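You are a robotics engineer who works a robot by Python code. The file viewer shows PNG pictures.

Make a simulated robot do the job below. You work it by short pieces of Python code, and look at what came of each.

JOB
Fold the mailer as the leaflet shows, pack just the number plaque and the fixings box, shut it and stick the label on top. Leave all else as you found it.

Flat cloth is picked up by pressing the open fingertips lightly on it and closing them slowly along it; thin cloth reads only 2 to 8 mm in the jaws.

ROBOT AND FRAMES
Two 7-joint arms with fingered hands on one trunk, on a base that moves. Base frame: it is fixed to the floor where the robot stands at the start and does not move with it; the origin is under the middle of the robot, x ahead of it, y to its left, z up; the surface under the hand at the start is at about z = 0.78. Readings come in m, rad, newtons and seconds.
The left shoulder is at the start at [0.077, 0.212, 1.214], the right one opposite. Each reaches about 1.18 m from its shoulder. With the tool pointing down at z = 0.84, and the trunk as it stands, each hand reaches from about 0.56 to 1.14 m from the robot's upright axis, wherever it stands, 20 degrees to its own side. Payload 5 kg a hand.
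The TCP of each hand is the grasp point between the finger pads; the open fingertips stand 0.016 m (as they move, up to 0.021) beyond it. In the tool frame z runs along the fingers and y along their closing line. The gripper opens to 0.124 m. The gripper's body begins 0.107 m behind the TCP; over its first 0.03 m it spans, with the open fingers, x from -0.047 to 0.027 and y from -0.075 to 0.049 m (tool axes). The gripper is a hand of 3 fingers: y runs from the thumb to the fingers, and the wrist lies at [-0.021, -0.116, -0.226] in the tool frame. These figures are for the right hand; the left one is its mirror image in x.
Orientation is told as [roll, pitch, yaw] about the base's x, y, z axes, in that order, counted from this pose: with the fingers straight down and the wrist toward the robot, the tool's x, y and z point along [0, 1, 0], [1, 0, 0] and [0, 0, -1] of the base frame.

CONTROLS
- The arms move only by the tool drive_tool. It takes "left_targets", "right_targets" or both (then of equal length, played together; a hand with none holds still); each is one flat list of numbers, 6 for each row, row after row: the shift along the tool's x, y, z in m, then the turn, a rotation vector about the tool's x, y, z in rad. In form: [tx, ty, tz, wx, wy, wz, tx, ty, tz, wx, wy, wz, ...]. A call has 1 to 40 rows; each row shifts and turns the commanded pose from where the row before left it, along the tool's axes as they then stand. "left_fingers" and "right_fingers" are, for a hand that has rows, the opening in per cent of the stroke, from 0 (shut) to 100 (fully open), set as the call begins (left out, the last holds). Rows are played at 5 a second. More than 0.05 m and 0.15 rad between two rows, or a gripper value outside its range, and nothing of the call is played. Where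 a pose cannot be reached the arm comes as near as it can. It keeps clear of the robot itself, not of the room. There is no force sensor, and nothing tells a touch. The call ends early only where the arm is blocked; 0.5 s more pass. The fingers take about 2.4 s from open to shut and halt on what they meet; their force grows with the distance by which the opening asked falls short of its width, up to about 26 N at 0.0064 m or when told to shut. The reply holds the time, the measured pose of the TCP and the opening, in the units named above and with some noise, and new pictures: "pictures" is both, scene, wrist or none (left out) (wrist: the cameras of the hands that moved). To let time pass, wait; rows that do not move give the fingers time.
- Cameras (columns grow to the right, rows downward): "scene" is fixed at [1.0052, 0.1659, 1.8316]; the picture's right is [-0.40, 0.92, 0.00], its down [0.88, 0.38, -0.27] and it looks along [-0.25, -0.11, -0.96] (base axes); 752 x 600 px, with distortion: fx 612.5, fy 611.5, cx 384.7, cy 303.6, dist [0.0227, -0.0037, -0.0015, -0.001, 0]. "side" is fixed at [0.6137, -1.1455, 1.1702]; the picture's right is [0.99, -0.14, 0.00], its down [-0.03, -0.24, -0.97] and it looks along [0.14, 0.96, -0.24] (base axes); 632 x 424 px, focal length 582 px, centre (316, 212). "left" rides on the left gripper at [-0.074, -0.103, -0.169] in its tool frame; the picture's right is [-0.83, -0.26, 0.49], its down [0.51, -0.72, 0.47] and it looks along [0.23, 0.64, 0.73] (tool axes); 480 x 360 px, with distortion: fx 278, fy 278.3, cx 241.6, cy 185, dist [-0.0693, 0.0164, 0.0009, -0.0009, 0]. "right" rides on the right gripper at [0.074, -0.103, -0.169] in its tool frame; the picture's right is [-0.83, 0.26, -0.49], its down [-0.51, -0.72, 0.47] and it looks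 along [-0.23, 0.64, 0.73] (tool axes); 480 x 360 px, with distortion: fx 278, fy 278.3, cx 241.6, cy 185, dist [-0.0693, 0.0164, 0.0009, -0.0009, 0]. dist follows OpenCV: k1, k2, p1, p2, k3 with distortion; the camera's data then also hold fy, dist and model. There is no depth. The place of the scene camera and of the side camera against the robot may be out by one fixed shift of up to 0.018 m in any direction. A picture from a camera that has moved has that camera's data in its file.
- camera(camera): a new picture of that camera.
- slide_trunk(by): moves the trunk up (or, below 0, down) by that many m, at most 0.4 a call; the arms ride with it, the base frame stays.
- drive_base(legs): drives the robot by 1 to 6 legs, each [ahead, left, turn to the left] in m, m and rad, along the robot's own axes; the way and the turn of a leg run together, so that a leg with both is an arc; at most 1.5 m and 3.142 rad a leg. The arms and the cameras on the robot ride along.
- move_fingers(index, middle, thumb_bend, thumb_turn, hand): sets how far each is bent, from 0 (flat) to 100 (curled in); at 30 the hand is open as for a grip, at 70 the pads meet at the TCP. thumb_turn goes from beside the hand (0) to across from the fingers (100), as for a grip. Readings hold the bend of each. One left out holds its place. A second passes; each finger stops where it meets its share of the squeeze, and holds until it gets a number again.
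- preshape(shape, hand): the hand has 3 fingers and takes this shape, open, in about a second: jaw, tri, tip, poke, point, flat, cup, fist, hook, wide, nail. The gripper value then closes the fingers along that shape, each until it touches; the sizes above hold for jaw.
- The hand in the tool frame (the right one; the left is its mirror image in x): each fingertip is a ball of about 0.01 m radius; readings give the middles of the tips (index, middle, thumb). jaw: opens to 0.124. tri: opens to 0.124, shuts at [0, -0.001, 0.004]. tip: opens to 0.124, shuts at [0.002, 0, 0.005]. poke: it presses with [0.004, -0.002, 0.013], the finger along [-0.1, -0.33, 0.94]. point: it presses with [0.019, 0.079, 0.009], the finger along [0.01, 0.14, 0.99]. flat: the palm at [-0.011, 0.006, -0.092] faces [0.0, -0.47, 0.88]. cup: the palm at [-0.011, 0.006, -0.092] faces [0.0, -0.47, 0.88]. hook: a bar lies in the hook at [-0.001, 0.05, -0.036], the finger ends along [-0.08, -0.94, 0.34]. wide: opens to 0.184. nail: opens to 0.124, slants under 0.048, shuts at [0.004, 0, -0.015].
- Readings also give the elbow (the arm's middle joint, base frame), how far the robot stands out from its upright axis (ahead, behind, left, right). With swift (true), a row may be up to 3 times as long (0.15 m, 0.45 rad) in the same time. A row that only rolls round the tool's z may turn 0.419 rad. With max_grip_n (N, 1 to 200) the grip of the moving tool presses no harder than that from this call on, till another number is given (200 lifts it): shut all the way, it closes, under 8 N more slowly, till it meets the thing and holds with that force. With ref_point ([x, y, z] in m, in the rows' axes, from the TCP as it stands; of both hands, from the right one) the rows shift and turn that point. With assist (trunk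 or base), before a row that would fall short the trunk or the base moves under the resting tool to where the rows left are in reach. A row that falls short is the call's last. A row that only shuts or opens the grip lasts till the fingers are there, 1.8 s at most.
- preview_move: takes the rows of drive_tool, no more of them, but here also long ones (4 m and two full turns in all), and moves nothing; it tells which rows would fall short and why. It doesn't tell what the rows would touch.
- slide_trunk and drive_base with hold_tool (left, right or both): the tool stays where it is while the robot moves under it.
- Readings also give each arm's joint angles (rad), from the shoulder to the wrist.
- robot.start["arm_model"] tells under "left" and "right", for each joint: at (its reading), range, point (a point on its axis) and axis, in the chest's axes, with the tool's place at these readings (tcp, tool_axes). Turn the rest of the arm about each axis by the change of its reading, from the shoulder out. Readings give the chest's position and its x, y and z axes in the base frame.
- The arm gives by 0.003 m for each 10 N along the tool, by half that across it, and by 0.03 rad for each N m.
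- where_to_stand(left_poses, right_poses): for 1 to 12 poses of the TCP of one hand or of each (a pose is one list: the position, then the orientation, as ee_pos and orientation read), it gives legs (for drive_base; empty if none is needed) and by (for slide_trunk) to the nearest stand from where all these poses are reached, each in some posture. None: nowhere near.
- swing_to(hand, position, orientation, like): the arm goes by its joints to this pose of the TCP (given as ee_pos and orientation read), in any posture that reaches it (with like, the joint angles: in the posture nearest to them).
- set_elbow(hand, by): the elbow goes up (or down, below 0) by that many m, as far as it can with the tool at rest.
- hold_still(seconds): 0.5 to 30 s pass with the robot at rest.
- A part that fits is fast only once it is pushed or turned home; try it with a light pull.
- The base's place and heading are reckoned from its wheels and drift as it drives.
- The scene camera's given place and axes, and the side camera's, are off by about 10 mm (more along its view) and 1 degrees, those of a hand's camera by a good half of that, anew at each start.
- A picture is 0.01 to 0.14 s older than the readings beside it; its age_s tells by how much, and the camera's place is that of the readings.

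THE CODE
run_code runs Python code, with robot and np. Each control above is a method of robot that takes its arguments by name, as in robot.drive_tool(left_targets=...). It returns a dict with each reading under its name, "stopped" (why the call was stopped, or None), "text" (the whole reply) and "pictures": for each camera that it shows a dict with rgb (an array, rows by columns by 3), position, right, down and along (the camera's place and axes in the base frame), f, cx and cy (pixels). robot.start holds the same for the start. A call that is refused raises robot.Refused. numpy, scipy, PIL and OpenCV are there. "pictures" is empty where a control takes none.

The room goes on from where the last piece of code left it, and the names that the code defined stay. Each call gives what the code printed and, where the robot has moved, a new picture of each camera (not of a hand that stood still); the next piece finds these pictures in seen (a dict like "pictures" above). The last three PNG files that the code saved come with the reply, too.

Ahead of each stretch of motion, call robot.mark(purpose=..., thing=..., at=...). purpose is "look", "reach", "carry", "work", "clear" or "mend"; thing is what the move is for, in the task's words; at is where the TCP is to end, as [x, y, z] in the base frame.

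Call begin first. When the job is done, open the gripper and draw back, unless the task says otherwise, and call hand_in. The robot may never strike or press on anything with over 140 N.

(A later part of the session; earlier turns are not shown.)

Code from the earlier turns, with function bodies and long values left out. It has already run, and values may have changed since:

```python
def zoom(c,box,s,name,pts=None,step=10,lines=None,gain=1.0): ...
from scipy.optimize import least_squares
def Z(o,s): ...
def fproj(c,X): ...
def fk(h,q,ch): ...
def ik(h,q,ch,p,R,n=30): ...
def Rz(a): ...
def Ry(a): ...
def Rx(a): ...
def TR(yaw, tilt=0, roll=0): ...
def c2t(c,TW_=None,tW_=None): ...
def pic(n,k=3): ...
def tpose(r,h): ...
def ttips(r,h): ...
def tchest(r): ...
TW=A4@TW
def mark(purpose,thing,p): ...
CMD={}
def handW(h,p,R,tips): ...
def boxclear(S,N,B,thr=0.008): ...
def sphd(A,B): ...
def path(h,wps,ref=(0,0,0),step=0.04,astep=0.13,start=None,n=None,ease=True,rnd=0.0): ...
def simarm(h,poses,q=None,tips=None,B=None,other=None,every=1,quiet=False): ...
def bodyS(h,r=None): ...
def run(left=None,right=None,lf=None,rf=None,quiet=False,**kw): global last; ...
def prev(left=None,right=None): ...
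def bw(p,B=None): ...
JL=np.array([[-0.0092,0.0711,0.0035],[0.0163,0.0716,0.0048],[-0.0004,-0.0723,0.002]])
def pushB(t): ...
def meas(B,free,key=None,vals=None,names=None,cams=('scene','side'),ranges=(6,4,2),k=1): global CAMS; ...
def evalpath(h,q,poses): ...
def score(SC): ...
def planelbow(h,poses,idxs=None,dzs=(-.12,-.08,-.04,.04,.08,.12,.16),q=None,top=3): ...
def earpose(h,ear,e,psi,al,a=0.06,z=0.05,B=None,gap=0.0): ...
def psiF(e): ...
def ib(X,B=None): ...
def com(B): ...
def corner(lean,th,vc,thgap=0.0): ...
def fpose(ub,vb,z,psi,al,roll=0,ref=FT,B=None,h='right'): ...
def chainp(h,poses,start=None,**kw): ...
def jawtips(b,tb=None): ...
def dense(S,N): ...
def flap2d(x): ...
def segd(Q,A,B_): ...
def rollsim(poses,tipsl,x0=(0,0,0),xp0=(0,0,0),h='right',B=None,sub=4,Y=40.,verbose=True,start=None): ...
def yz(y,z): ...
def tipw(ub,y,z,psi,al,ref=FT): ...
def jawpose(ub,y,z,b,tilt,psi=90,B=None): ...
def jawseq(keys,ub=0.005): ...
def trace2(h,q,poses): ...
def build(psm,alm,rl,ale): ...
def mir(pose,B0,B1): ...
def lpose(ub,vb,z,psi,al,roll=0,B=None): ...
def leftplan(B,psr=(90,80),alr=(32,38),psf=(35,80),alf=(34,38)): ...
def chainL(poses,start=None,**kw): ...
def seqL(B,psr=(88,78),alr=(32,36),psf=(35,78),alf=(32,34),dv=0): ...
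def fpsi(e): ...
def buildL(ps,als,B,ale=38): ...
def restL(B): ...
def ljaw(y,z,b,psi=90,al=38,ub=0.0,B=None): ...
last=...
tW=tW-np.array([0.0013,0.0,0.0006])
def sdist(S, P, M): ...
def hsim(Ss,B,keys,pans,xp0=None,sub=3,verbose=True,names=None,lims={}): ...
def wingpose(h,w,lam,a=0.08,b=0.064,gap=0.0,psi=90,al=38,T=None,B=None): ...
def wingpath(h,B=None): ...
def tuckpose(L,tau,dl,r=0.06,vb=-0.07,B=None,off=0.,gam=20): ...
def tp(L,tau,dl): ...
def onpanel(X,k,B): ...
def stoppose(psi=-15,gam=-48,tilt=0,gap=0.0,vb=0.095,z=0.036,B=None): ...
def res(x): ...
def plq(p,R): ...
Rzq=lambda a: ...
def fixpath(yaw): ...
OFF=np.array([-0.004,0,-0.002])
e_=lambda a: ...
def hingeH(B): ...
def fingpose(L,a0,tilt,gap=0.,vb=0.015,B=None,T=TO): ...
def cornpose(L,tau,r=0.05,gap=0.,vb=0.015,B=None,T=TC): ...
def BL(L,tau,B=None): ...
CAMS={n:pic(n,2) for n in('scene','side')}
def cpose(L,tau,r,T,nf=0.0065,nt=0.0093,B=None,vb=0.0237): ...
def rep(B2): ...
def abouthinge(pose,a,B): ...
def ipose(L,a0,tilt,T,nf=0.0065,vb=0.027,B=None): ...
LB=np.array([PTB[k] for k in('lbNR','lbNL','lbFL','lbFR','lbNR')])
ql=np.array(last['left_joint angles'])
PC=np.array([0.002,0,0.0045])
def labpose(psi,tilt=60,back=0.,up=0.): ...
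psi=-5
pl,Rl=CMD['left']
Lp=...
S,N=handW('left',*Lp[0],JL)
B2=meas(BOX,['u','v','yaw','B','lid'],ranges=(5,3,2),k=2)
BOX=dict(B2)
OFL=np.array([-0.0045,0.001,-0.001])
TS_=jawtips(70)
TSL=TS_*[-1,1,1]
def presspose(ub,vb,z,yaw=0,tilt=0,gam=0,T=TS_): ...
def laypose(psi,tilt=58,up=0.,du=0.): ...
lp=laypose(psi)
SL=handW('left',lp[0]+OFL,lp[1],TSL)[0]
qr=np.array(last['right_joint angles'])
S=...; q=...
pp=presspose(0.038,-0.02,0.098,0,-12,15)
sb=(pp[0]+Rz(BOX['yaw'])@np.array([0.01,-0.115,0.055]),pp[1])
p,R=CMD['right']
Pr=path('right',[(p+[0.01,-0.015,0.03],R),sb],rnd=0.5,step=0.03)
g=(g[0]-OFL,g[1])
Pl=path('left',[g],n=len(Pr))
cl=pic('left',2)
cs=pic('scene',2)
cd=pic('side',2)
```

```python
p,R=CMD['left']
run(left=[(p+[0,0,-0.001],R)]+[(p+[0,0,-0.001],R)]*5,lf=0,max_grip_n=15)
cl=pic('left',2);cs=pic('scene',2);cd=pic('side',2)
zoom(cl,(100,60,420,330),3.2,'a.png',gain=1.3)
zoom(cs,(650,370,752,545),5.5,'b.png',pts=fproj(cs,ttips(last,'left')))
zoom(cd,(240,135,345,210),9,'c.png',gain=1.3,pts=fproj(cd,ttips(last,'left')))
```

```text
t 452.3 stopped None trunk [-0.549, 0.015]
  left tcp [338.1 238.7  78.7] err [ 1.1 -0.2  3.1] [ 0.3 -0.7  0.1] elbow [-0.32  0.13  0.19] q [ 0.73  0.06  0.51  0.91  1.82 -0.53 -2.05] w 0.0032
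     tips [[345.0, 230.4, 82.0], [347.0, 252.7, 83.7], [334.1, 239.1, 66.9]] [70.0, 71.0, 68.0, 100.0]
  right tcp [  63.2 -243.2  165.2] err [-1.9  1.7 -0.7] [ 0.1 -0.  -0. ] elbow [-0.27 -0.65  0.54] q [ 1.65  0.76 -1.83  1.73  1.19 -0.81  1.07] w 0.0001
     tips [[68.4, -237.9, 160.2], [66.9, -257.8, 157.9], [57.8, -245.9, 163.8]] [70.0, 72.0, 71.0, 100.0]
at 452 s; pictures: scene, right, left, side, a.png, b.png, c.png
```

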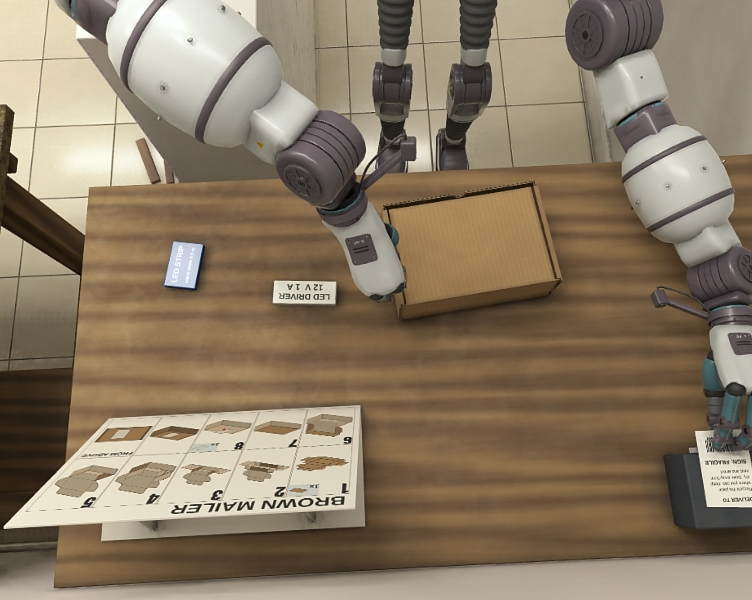

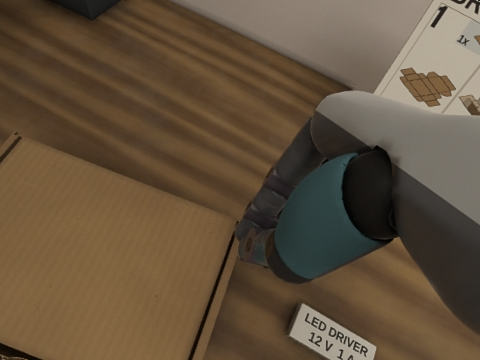

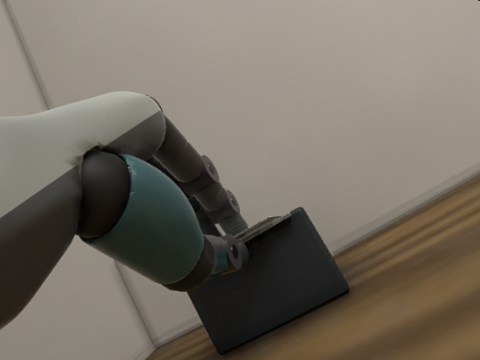

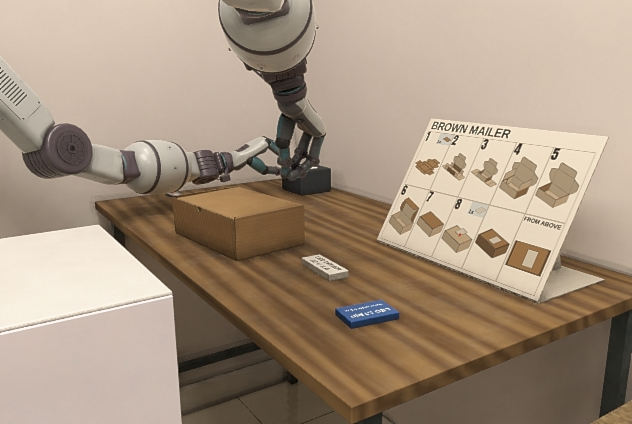

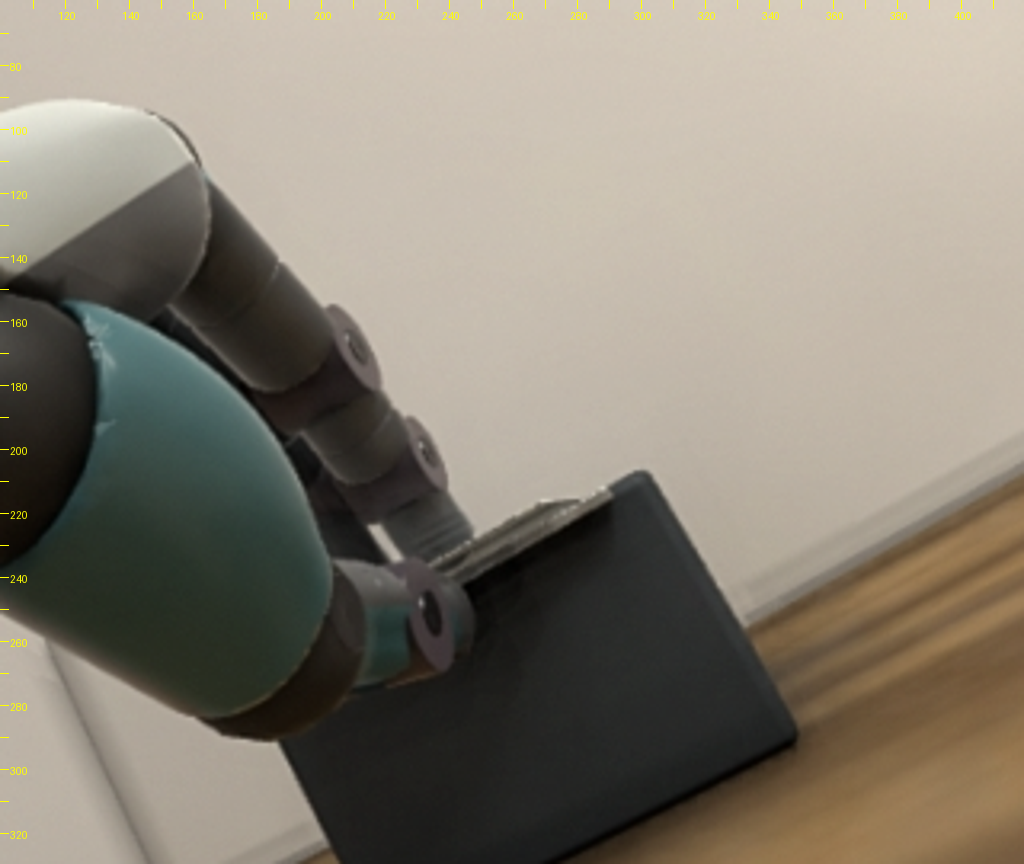

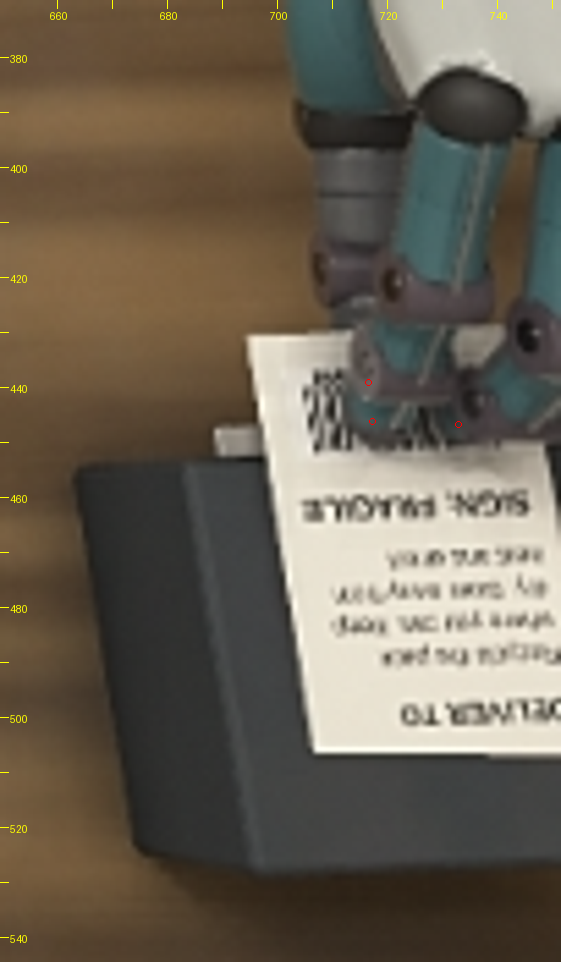

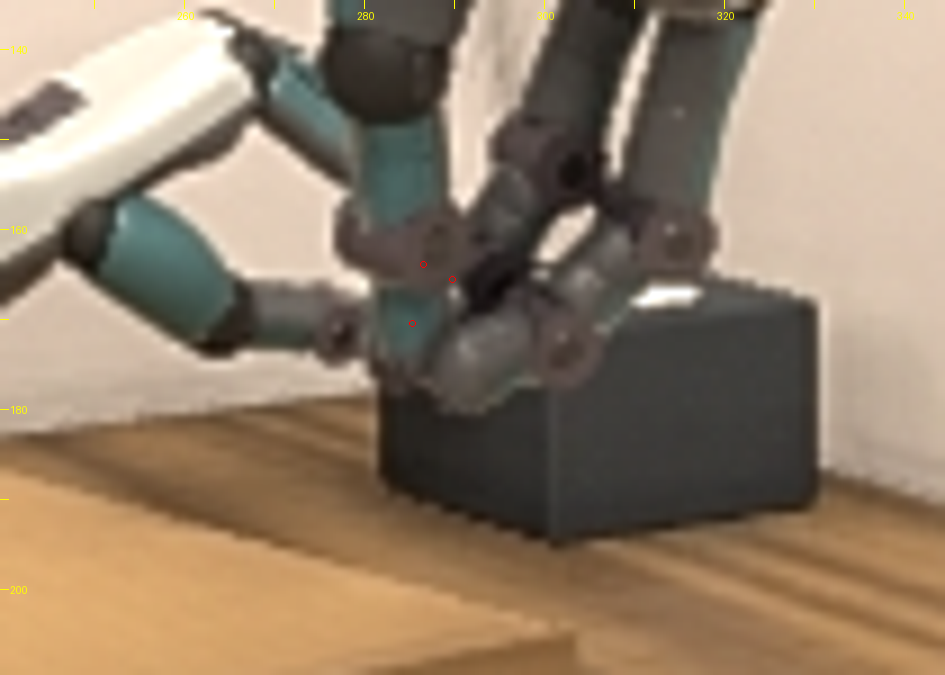

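```python
p,R=CMD['left']
mark('carry','label',laypose(psi)[0])
run(left=path('left',[(p+[-0.05,0,0.022],R)],step=0.01))
cl=pic('left',2);cs=pic('scene',2);cd=pic('side',2)
zoom(cl,(100,60,420,330),3.2,'a.png',gain=1.3)
zoom(cs,(650,340,752,545),4.8,'b.png',pts=fproj(cs,ttips(last,'left')))
zoom(cd,(230,125,345,210),8.5,'c.png',gain=1.2,pts=fproj(cd,ttips(last,'left')))
```

```text
t 454.6 stopped None trunk [-0.549, 0.015]
  left tcp [288.1 239.2  98. ] err [1.1 0.4 0.4] [ 0.1 -0.2 -0. ] elbow [-0.38  0.14  0.15] q [ 0.57  0.09  0.39  1.17  1.72 -0.43 -1.78] w 0.0024
     tips [[295.0, 231.2, 101.3], [295.4, 253.8, 101.7], [283.9, 238.3, 87.6]] [71.0, 71.0, 68.0, 100.0]
  right tcp [  63.7 -243.2  165.2] err [-1.5  1.7 -0.7] [ 0.1 -0.  -0. ] elbow [-0.27 -0.65  0.53] q [ 1.65  0.76 -1.83  1.73  1.19 -0.81  1.07] w 0.0001
     tips [[68.9, -237.9, 160.2], [67.3, -257.8, 157.9], [58.2, -245.9, 163.8]] [70.0, 72.0, 71.0, 100.0]
at 455 s; pictures: scene, left, side, a.png, b.png, c.png
```

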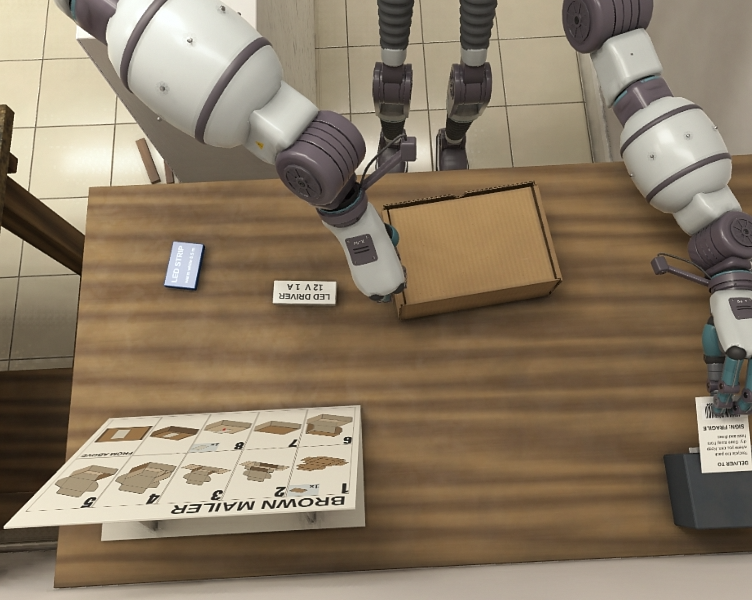

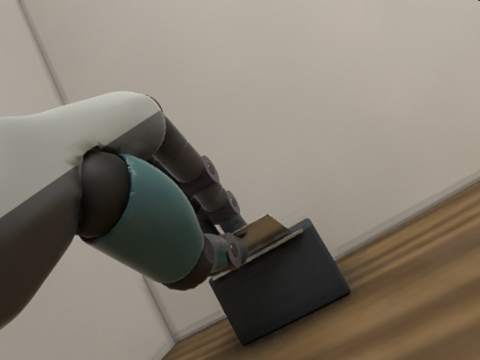

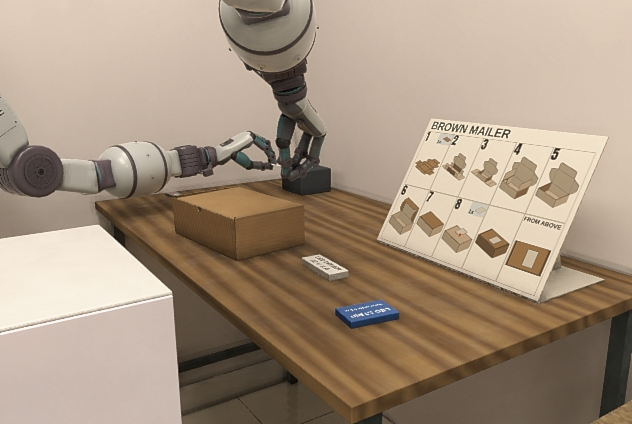

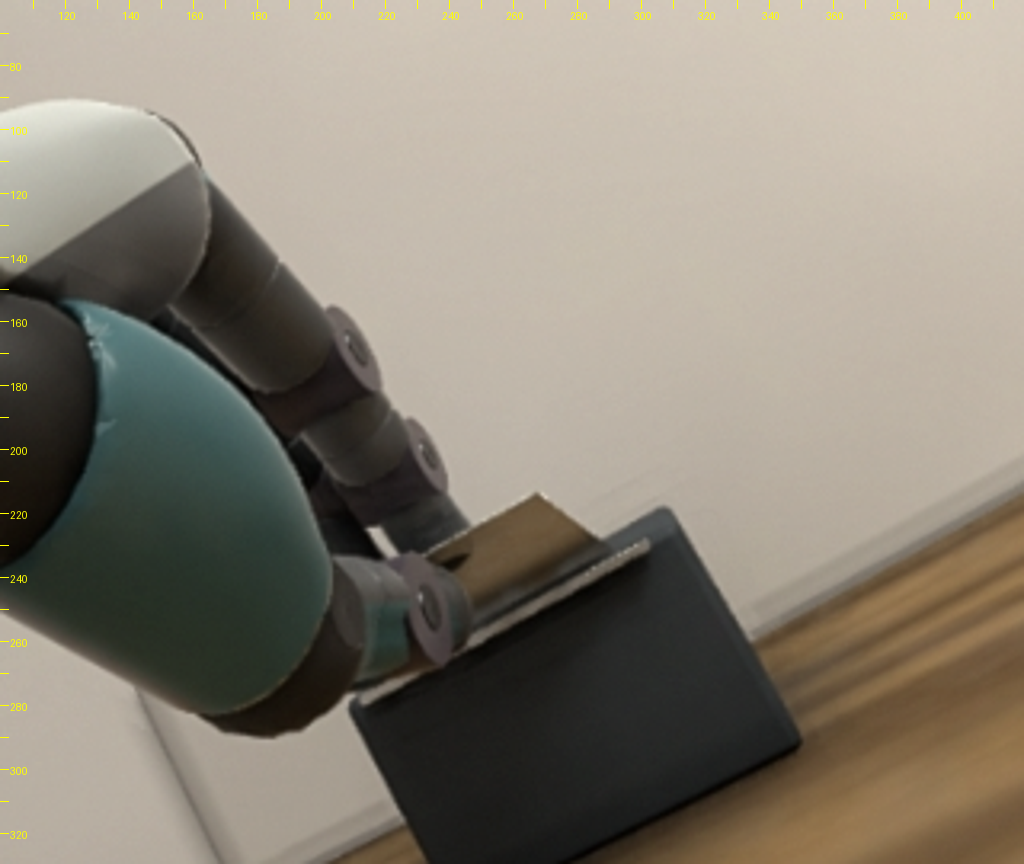

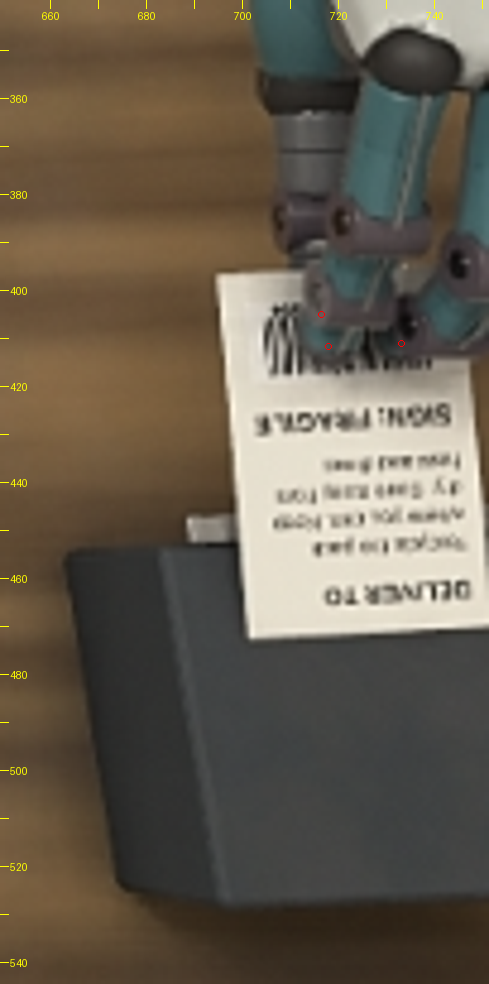

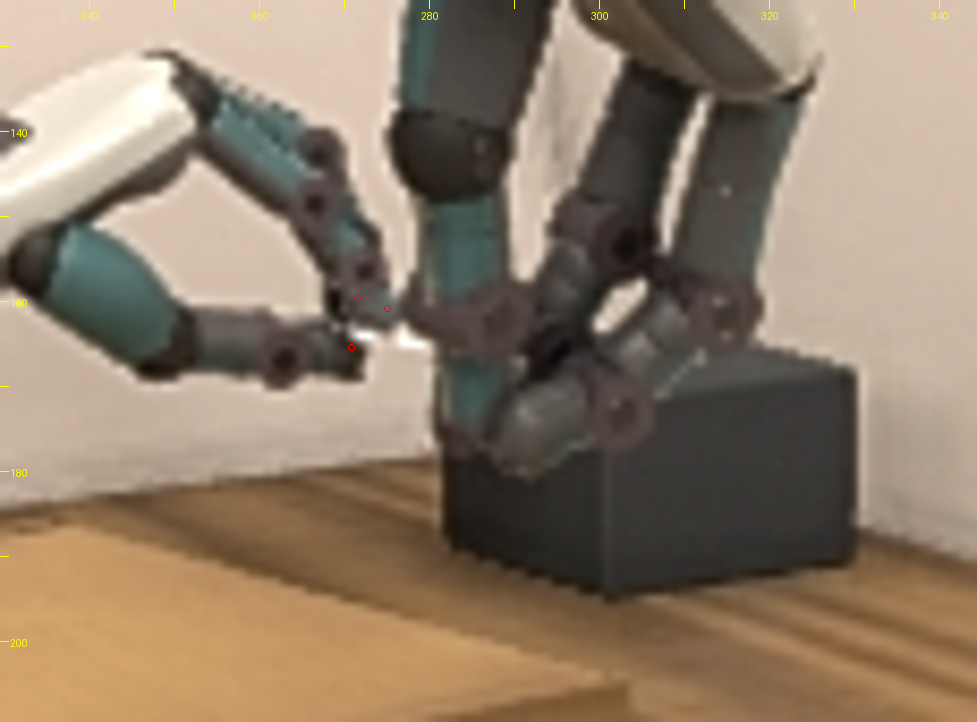

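```python
p,R=CMD['left'];ql=np.array(last['left_joint angles'])
hv=laypose(psi,up=0.078)
L2=path('left',[(p+[-0.045,-0.005,0.06],R),(np.array([0.12,0.15,0.195]),R),(np.array([0.0,-0.02,0.195]),hv[1]),hv],rnd=1.0,step=0.036)
q,o=trace2('left',ql,L2);print(len(L2),np.round(q,2));print(np.round(o[:,[0,1,3,4]].T,2))
simarm('left',L2,B=BOX,other=bodyS('right'),every=2)
k=9
if prev(left=L2):
    run(left=L2[:k])
    cs=pic('scene',1);cd=pic('side',1)
    zoom(cd,(120,60,345,230),4.4,'c.png',gain=1.2,pts=fproj(cd,ttips(last,'left')))
```

```text
17 [-0.18 -0.36 -0.26  2.07 -1.28 -0.17  0.84]
[[0.06 0.08 0.09 0.1  0.1  0.11 0.12 0.13 0.14 0.16 0.16 0.16 0.17 0.17 0.17 0.18 0.18]
 [0.51 0.56 0.59 0.56 0.49 0.43 0.36 0.28 0.2  0.13 0.06 0.05 0.04 0.04 0.04 0.04 0.04]
 [0.4  0.33 0.28 0.29 0.34 0.38 0.4  0.41 0.39 0.37 0.34 0.26 0.2  0.15 0.13 0.15 0.17]
 [0.11 0.22 0.24 0.18 0.12 0.09 0.08 0.08 0.08 0.07 0.07 0.16 0.22 0.33 0.52 0.54 0.21]]
 0 e0 el[-0.4   0.15  0.15] lim0.51 arm 65 table hand 65 disp other 332 {}
 2 e0 el[-0.45  0.18  0.13] lim0.59 arm 88 table hand 121 table other 336 {}
 4 e0 el[-0.5   0.14  0.12] lim0.49 arm 103 table hand 142 table other 332 {}
 6 e0 el[-0.55  0.08  0.11] lim0.36 arm 121 table hand 156 table other 324 {}
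 8 e0 el[-0.59  0.01  0.11] lim0.20 arm 142 table hand 158 table other 283 {}
10 e0 el[-0.64 -0.06  0.13] lim0.06 arm 161 table hand 161 table other 228 {}
12 e0 el[-0.69 -0.07  0.14] lim0.04 arm 169 table hand 169 table other 180 {}
14 e0 el[-0.72 -0.07  0.15] lim0.04 arm 174 table hand 173 table other 137 {}
16 e0 el[-0.73 -0.07  0.15] lim0.04 arm 179 table hand 171 table other 109 {}
['every row is in reach']
t 457.6 stopped None trunk [-0.549, 0.015]
  left tcp [ 79.   88.9 195.4] err [ 1.5 -1.   0.4] [ 0.1  0.1 -0.1] elbow [-0.54  0.37  0.19] q [ 0.2   0.65 -0.42  2.    2.2   0.59 -1.67] w 0.0015
     tips [[85.7, 80.1, 197.4], [85.7, 103.8, 199.1], [75.4, 89.0, 186.0]] [71.0, 71.0, 68.0, 100.0]
  right tcp [  63.4 -244.1  166.2] err [-1.7  0.8  0.3] [ 0.1 -0.  -0. ] elbow [-0.27 -0.65  0.54] q [ 1.65  0.76 -1.83  1.73  1.19 -0.81  1.07] w 0.0001
     tips [[68.7, -238.8, 161.2], [67.1, -258.7, 158.9], [58.0, -246.8, 164.8]] [70.0, 72.0, 71.0, 100.0]
at 458 s; pictures: scene, left, side, c.png
```

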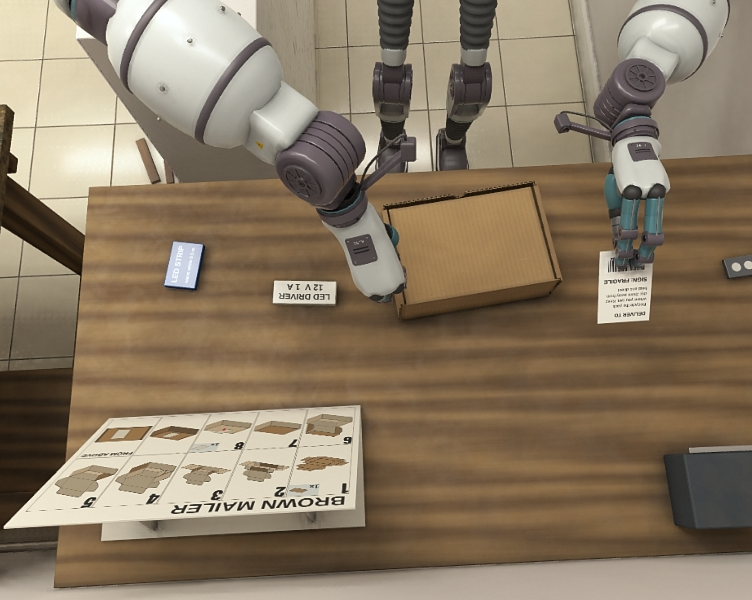

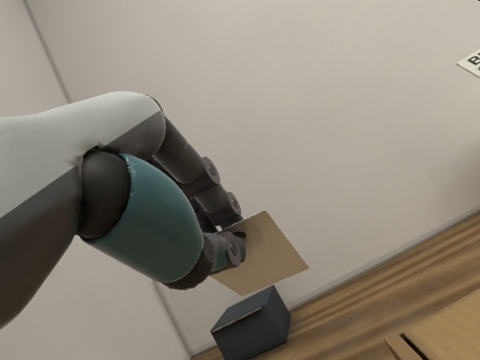

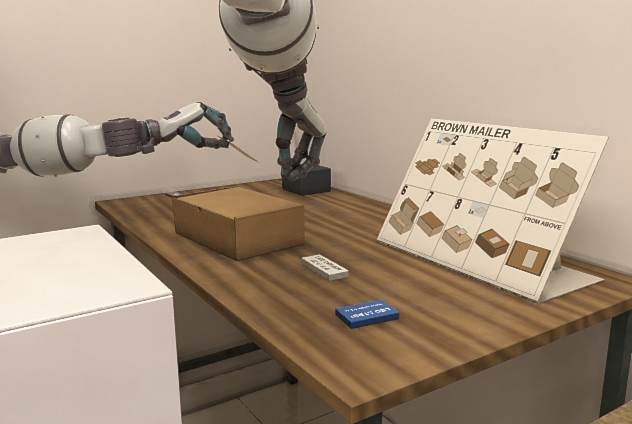

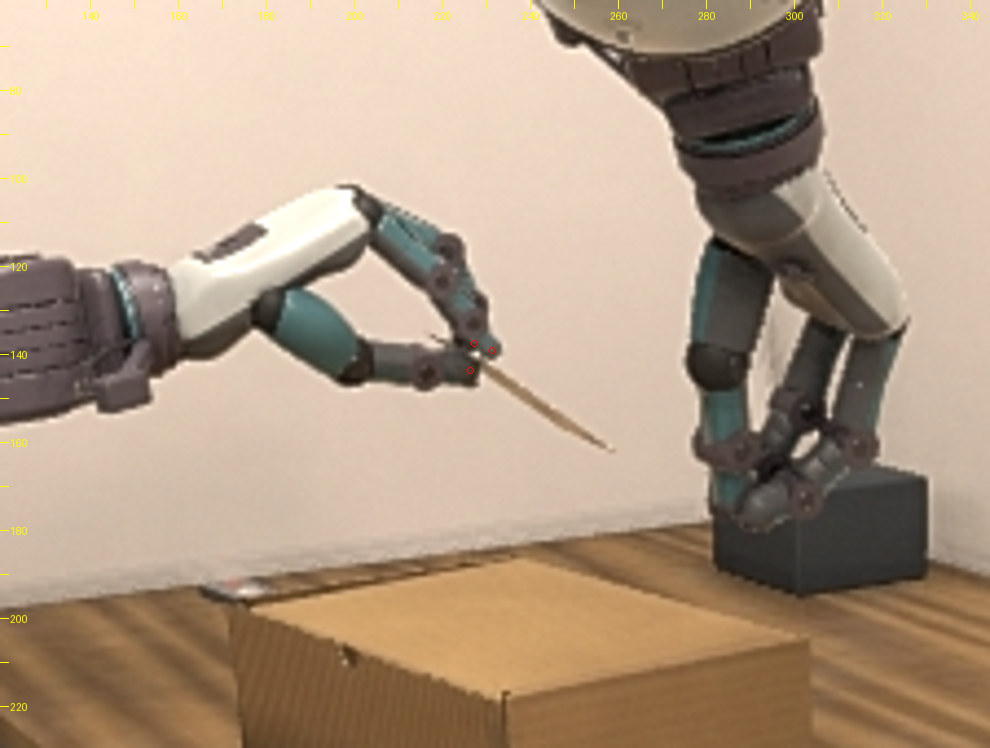

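```python
ql=np.array(last['left_joint angles']);ch=tchest(last)
def elmax(p,R,q):
    q,_=ik('left',q,ch,p,R);P=fk('left',q,ch)[2];s,e,w=P[1],P[3],P[5];a=(w-s)/np.linalg.norm(w-s);c=s+a*((e-s)@a);r=np.linalg.norm(e-c)
    return c[1]+r*np.sqrt(1-a[1]**2),e,q
q=ql
for i,(a,b) in enumerate([CMD['left']]+L2[k:]+[laypose(psi)]):
    m,e,q=elmax(a,b,q);print(i,np.round(a,3),'max v %.3f'%m,np.round(e,2),np.round(q,2))
cs=pic('scene',2);cd=pic('side',2);cl=pic('left',2)
zoom(cs,(580,220,680,335),8,'b.png')
zoom(cl,(190,180,330,310),7,'a.png',gain=1.2)
```

```text
0 [0.078 0.09  0.195] max v 0.477 [-0.54  0.37  0.19] [ 0.19  0.64 -0.41  2.    2.19  0.59 -1.66]
1 [0.057 0.061 0.195] max v 0.464 [-0.55  0.35  0.18] [ 0.18  0.6  -0.45  2.04  2.16  0.65 -1.71]
2 [0.037 0.032 0.195] max v 0.449 [-0.56  0.33  0.17] [ 0.16  0.55 -0.48  2.08  2.13  0.71 -1.75]
3 [0.017 0.003 0.195] max v 0.430 [-0.57  0.31  0.15] [ 0.14  0.5  -0.52  2.1   2.09  0.76 -1.79]
4 [-0.    -0.028  0.194] max v 0.407 [-0.57  0.28  0.14] [ 0.13  0.44 -0.57  2.12  2.04  0.81 -1.82]
5 [-0.013 -0.061  0.193] max v 0.382 [-0.58  0.26  0.13] [ 0.13  0.39 -0.61  2.12  1.99  0.83 -1.85]
6 [-0.023 -0.095  0.192] max v 0.354 [-0.58  0.23  0.12] [ 0.14  0.33 -0.66  2.1   1.94  0.85 -1.87]
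7 [-0.034 -0.129  0.19 ] max v 0.324 [-0.58  0.2   0.12] [ 0.14  0.28 -0.7   2.08  1.9   0.88 -1.88]
8 [-0.039 -0.145  0.189] max v 0.309 [-0.58  0.19  0.11] [ 0.14  0.25 -0.72  2.07  1.87  0.89 -1.89]
9 [-0.039 -0.145  0.111] max v 0.298 [-0.6   0.19  0.11] [ 0.11  0.25 -0.73  1.91  1.7   0.86 -1.66]
at 458 s; pictures: b.png, a.png
```

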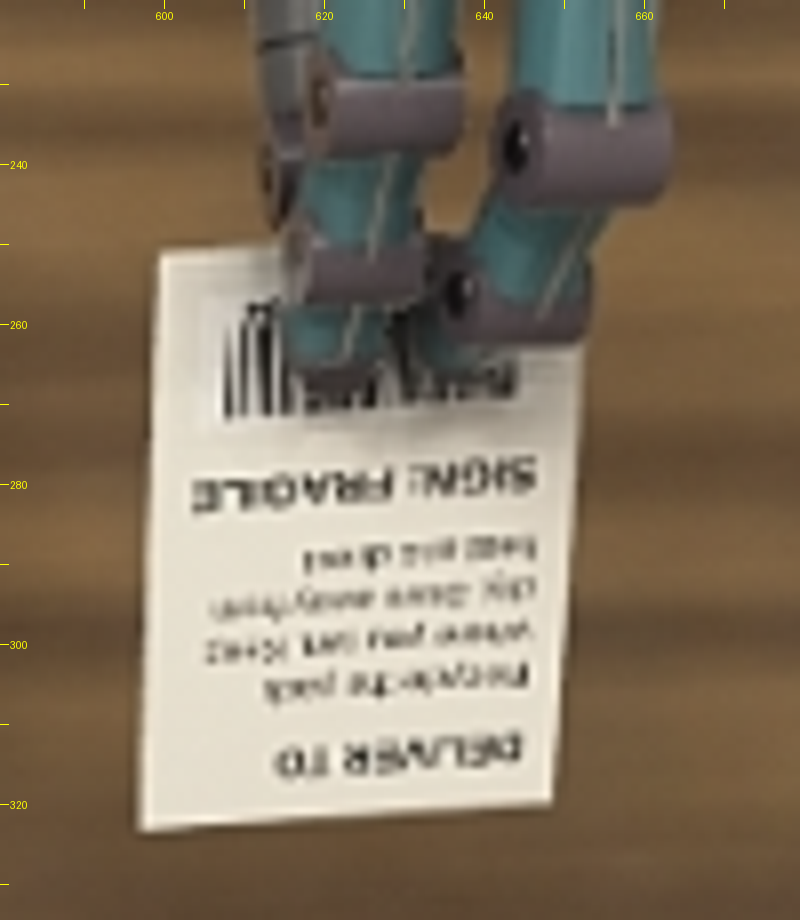

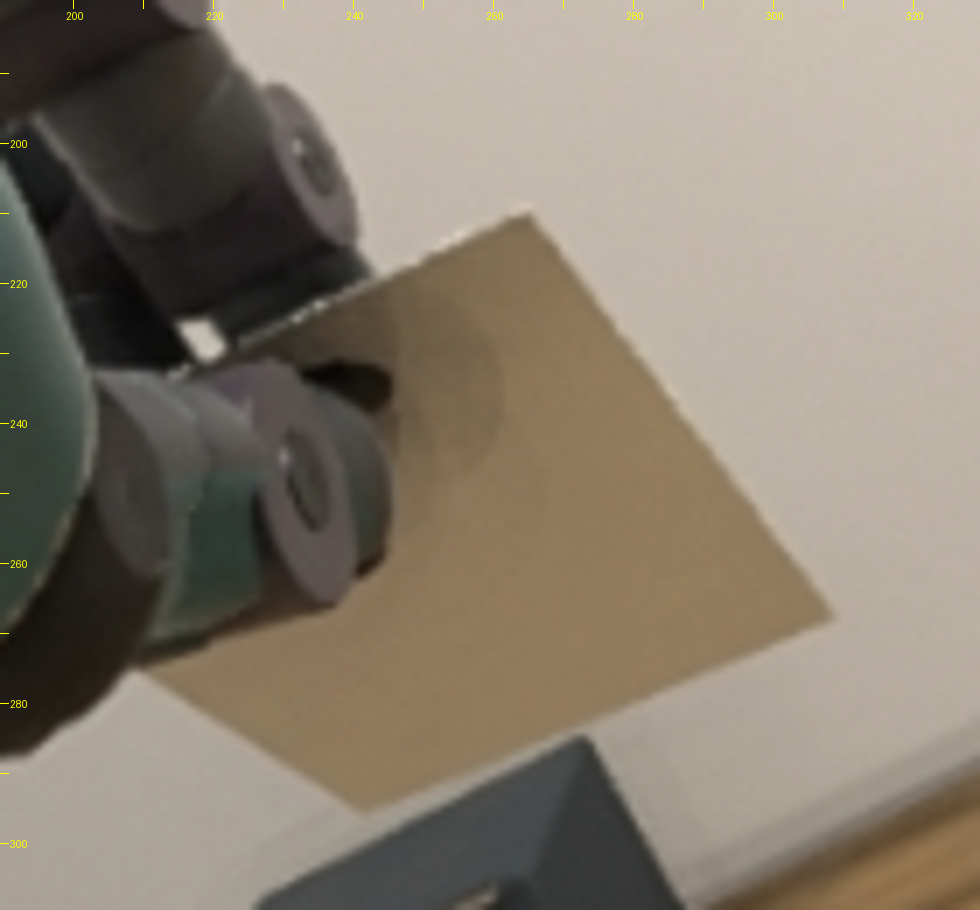

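```python
LW,LL=0.077,0.115
LC={'NR':(0,-LW/2,0),'NL':(0,LW/2,0),'FL':(LL,LW/2,0),'FR':(LL,-LW/2,0)}
def fitlab(obs,x0):
    def M(x): return x[:3]/1000,Rz(x[3])@Ry(x[4])@Rx(x[5])
    def res(x):
        p,R=M(x);return np.r_[np.concatenate([(fproj(c,p+R@np.array(LC[k]))[0]-uv)*w for c,k,uv,w in obs]),(x-x0)*0.01]
    s=least_squares(res,np.array(x0,float));print('label',np.round(s.x,1),'res',np.round(s.fun[:-6],1));return M(s.x),s.x
zb=Z((580,220),8);za=Z((190,180),7);zc=Z((120,60),4.4)
p,R=tpose(last,'left');cl2=c2t(cl,np.eye(3),np.array([-0.0035,-0.001,-0.002]))
obs=[(cs,'NR',zb(160,254),1),(cs,'FR',zb(140,832),1),(cs,'FL',zb(552,802),1),(cl2,'NR',za(530,208),.3),(cl2,'FR',za(835,617),.3),(cl2,'FL',za(365,813),.3),(cd,'FR',zc(613,451),1)]
(lp_,lR),lx=fitlab(obs,np.array([63,90,200,0,35,0.]))
pc_=CMD['left'][0]+CMD['left'][1]@PC
print('pinch (cmd) in label frame',np.round((pc_-lp_)@lR*1000,1),'tips',np.round((ttips(last,'left')-lp_)@lR*1000,1))
L3=path('left',[(np.array([0.072,0.0,0.195]),hv[1]),(np.array([0.025,-0.09,0.193]),hv[1]),hv],rnd=1.0,step=0.036)
q=ql
for i,(a,b) in enumerate(L3):
    m,e,q=elmax(a,b,q);print(i,np.round(a,3),'max v %.3f'%m,np.round(e,2),np.round(q,2))
```

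```text
label [ 61.9  91.9 200.8   3.3  35.6   4.7] res [-0.3 -0.3 -0.2 -0.1  0.1 -0.2 -0.8 -0.  -0.5 -0.4 -0.8  0.1  1.6  1.3]
pinch (cmd) in label frame [20.6 -1.   4.8] tips [[ 20.8 -12.2  11.7]
 [ 20.9  11.5  12. ]
 [ 19.5  -4.   -4. ]]
0 [0.076 0.073 0.195] max v 0.466 [-0.54  0.36  0.18] [ 0.21  0.61 -0.44  2.    2.18  0.62 -1.69]
1 [0.074 0.038 0.195] max v 0.442 [-0.53  0.33  0.17] [ 0.23  0.54 -0.49  2.    2.16  0.69 -1.75]
2 [0.068 0.005 0.195] max v 0.417 [-0.53  0.3   0.15] [ 0.24  0.48 -0.53  2.01  2.13  0.75 -1.79]
3 [ 0.057 -0.027  0.194] max v 0.396 [-0.53  0.27  0.14] [ 0.24  0.43 -0.56  2.01  2.09  0.78 -1.82]
4 [ 0.042 -0.058  0.194] max v 0.375 [-0.53  0.25  0.13] [ 0.24  0.38 -0.6   2.02  2.05  0.81 -1.85]
5 [ 0.023 -0.086  0.193] max v 0.355 [-0.54  0.23  0.13] [ 0.22  0.34 -0.64  2.03  2.01  0.84 -1.86]
6 [-0.    -0.112  0.192] max v 0.336 [-0.55  0.22  0.12] [ 0.2   0.3  -0.67  2.05  1.96  0.86 -1.87]
7 [-0.026 -0.134  0.19 ] max v 0.318 [-0.57  0.2   0.12] [ 0.16  0.27 -0.71  2.07  1.9   0.89 -1.88]
8 [-0.039 -0.145  0.189] max v 0.309 [-0.58  0.19  0.11] [ 0.15  0.26 -0.73  2.07  1.87  0.9  -1.88]
at 458 s; pictures: none, as the robot has not moved
```

```python
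p,R=CMD['left']
yv=lR[:,1];lyaw=np.degrees(np.arctan2(-yv[0],yv[1]));lroll=np.degrees(np.arcsin(yv[2]));print(lyaw,lroll)
Q=Rz(BOX['yaw'])@Rx(-lroll)@Rz(-lyaw);Rl=Q@R
PIN=(lp_+lR@np.array([0.017,0,0])-p)@R     # label centre-line point at the pinch, tool frame, bias included
def lay(al,up=0.,d=np.zeros(3)):
    a=np.radians(al);return bw((0.0575-0.098*np.cos(a),-0.020,0.0882+0.098*np.sin(a)+up))-Rl@PIN+d,Rl
hv=lay(35.6,0.015);print(np.round(hv[0],3))
L3=path('left',[(np.array([0.072,0.0,0.195]),Rl),(np.array([0.03,-0.09,0.19]),Rl),hv],rnd=1.0,step=0.034)
simarm('left',L3,B=BOX,other=bodyS('right'),every=4)
r=run(left=L3[:3],quiet=True);print('elbow',np.round(TW@last['left_elbow']+tW,3))
if (TW@last['left_elbow']+tW)[1]<0.375:
    run(left=L3[3:])
    B2=meas(BOX,['u','v','yaw'],ranges=(3,2),k=2);cs=CAMS['scene'];cd=CAMS['side'];cl=pic('left',2)
    p2,R2=CMD['left'];X=[p2+R2@(R.T@(lp_+lR@np.array(LC[k])-p)) for k in('NR','NL','FL','FR','NR')]
    zoom(cs,(400,170,540,310),7,'b.png',lines=[fproj(cs,X)])
    zoom(cd,(150,110,320,250),6,'c.png',lines=[fproj(cd,X)],gain=1.2)
```

```text
0.5391510752709635 3.795628558441339
[-0.018 -0.142  0.165]
 0 e0 el[-0.54  0.35  0.18] lim0.51 arm 47 wallL hand 158 table other 268 {}
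 4 e0 el[-0.54  0.24  0.13] lim0.51 arm 148 table hand 154 table other 153 {}
 8 e0 el[-0.58  0.18  0.11] lim0.53 arm 145 table hand 146 table other 98 {}
elbow [-0.532  0.284  0.147]
t 461.0 stopped None trunk [-0.549, 0.015]
  left tcp [ -18.7 -143.8  167.1] err [-0.8 -1.5  2.6] [-0.   0.2 -0.1] elbow [-0.58  0.17  0.11] q [ 0.15  0.22 -0.7   1.99  1.82  0.88 -1.76] w 0.0019
     tips [[-11.1, -151.6, 169.7], [-13.7, -128.1, 169.8], [-21.9, -145.6, 157.7]] [71.0, 71.0, 68.0, 100.0]
  right tcp [  63.1 -244.2  166.3] err [-2.   0.6  0.4] [ 0.1 -0.  -0. ] elbow [-0.27 -0.65  0.53] q [ 1.65  0.76 -1.83  1.73  1.19 -0.81  1.07] w 0.0001
     tips [[68.4, -239.0, 161.3], [66.8, -258.9, 159.0], [57.7, -247.0, 164.9]] [70.0, 72.0, 71.0, 100.0]
fit {'u': np.float64(-0.4), 'v': np.float64(-118.0), 'yaw': np.float64(6.8)} n [446, 634] med 0.5
at 461 s; pictures: scene, left, side, b.png, c.png
```

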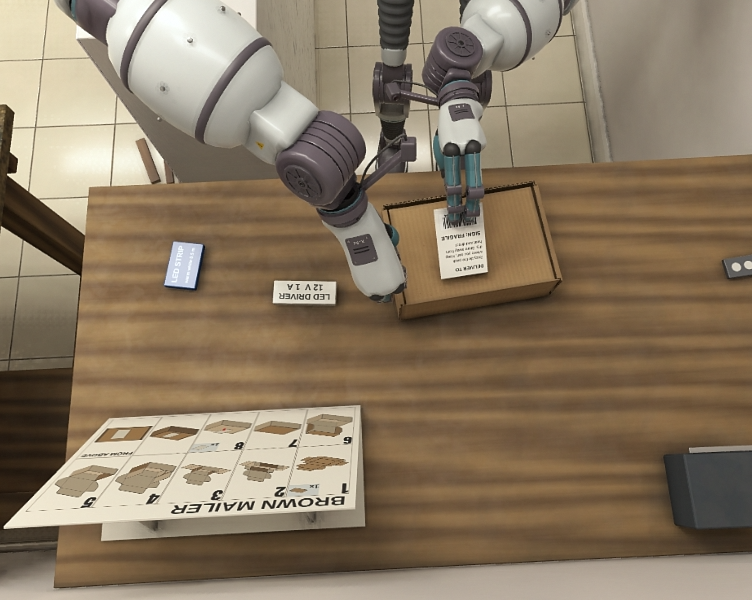

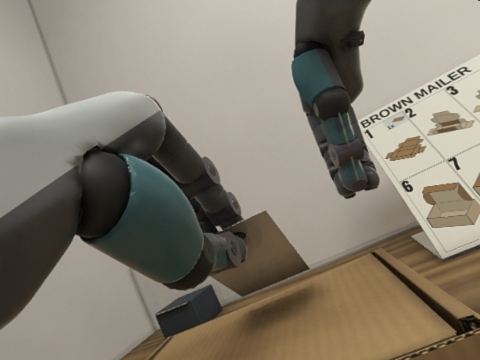

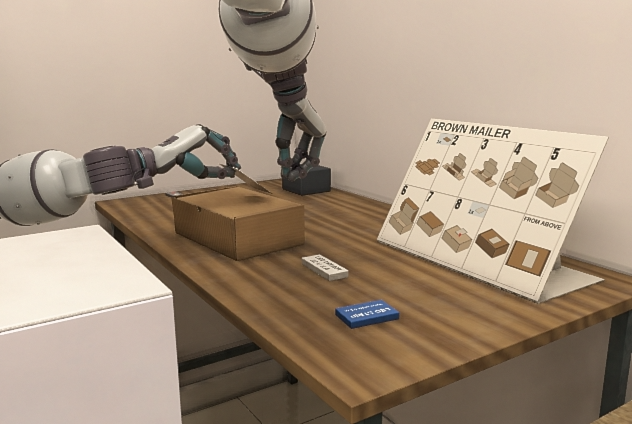

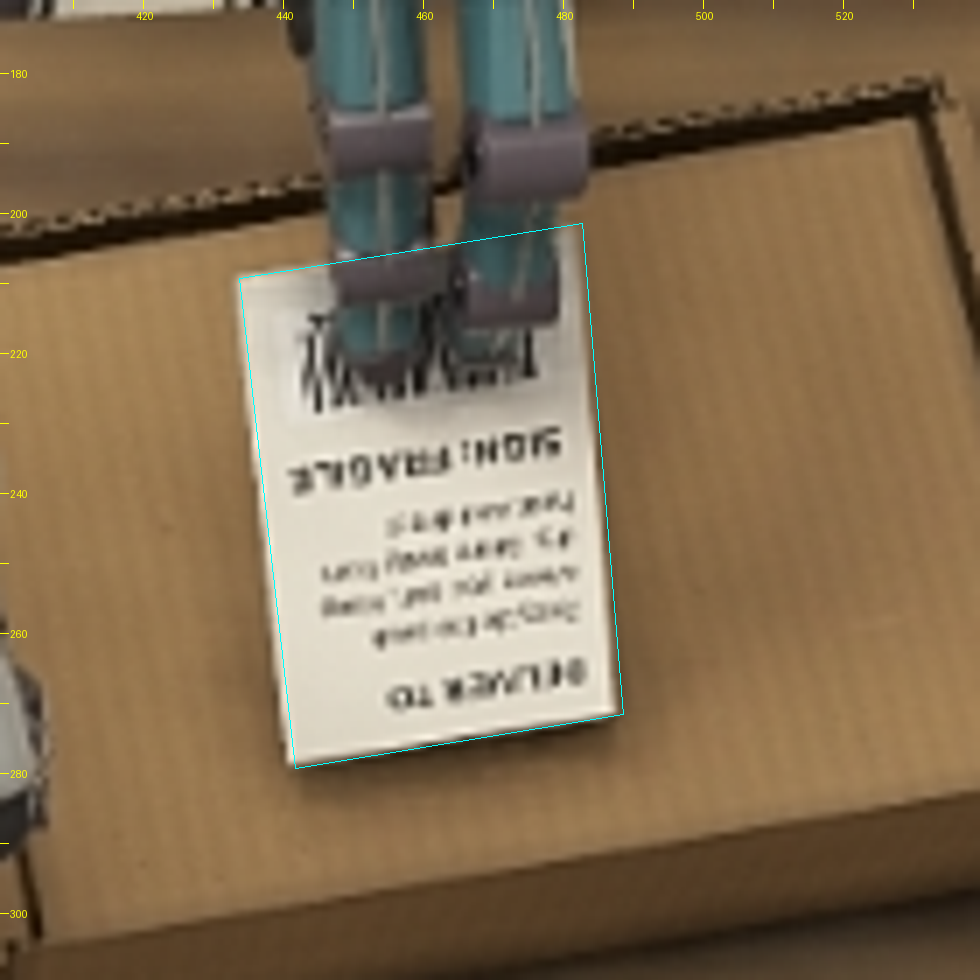

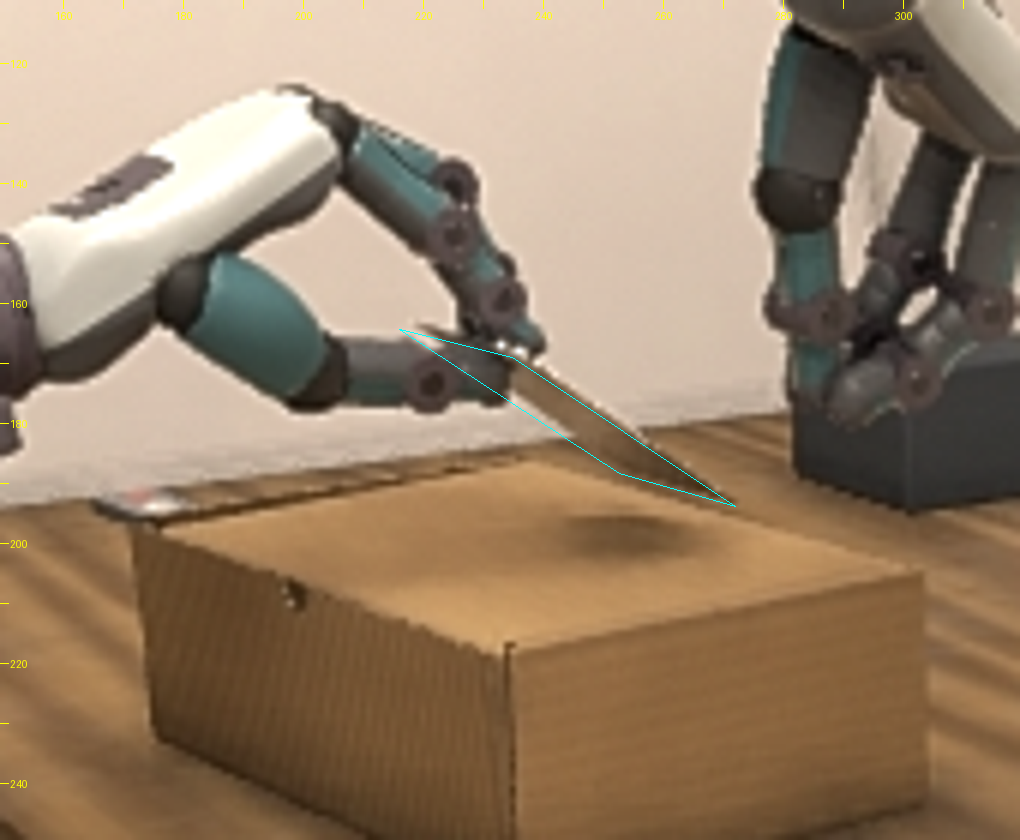

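```python
d=Rz(BOX['yaw'])@np.array([0.0005,0.001,0])
P=chainp('left',[lay(35.6,0.0,d),lay(28,-0.0005,d),lay(20,-0.001,d),lay(12,-0.0012,d)],step=0.008);print(len(P))
S,N=handW('left',P[-1][0]+OFL,P[-1][1],last['left_fingertips']);print(boxclear(S,N,BOX,0.015))
run(left=P)
B2=meas(BOX,['u','v','yaw','lid'],ranges=(3,2),k=2);cs=CAMS['scene'];cd=CAMS['side'];cl=pic('left',2)
TG=[bw((a,-0.02+b,0.088),B2) for a,b in[(-.0575,-.0385),(-.0575,.0385),(.0575,.0385),(.0575,-.0385),(-.0575,-.0385)]]
zoom(cs,(400,170,540,310),7,'b.png',lines=[fproj(cs,TG)])
zoom(cd,(160,130,310,240),7,'c.png',gain=1.2,pts=fproj(cd,ttips(last,'left')))
zoom(cl,(120,150,420,360),3.3,'a.png',gain=1.4)
```

```text
9
{'F': 'thb 8', 'lid': 'thbT 5', 'tuck': 'thb 10'}
t 463.2 stopped None trunk [-0.549, 0.015]
  left tcp [ -34.1 -143.4  113. ] err [-0.5 -0.3  1.3] [ 0.1  0.  -0.2] elbow [-0.6   0.18  0.11] q [ 0.12  0.23 -0.72  1.9   1.69  0.88 -1.59] w 0.0022
     tips [[-27.6, -151.2, 115.5], [-29.1, -127.7, 115.7], [-38.3, -145.5, 101.8]] [71.0, 71.0, 68.0, 100.0]
  right tcp [  62.9 -244.2  166.4] err [-2.2  0.6  0.5] [ 0.1 -0.  -0. ] elbow [-0.27 -0.65  0.53] q [ 1.65  0.76 -1.83  1.73  1.19 -0.81  1.07] w 0.0001
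     tips [[68.1, -239.0, 161.4], [66.6, -258.9, 159.1], [57.5, -247.0, 165.0]] [70.0, 72.0, 71.0, 100.0]
fit {'u': np.float64(-0.3), 'v': np.float64(-118.1), 'yaw': np.float64(6.8), 'lid': np.float64(89.7)} n [451, 483] med 0.51
at 463 s; pictures: scene, left, side, b.png, c.png, a.png
```

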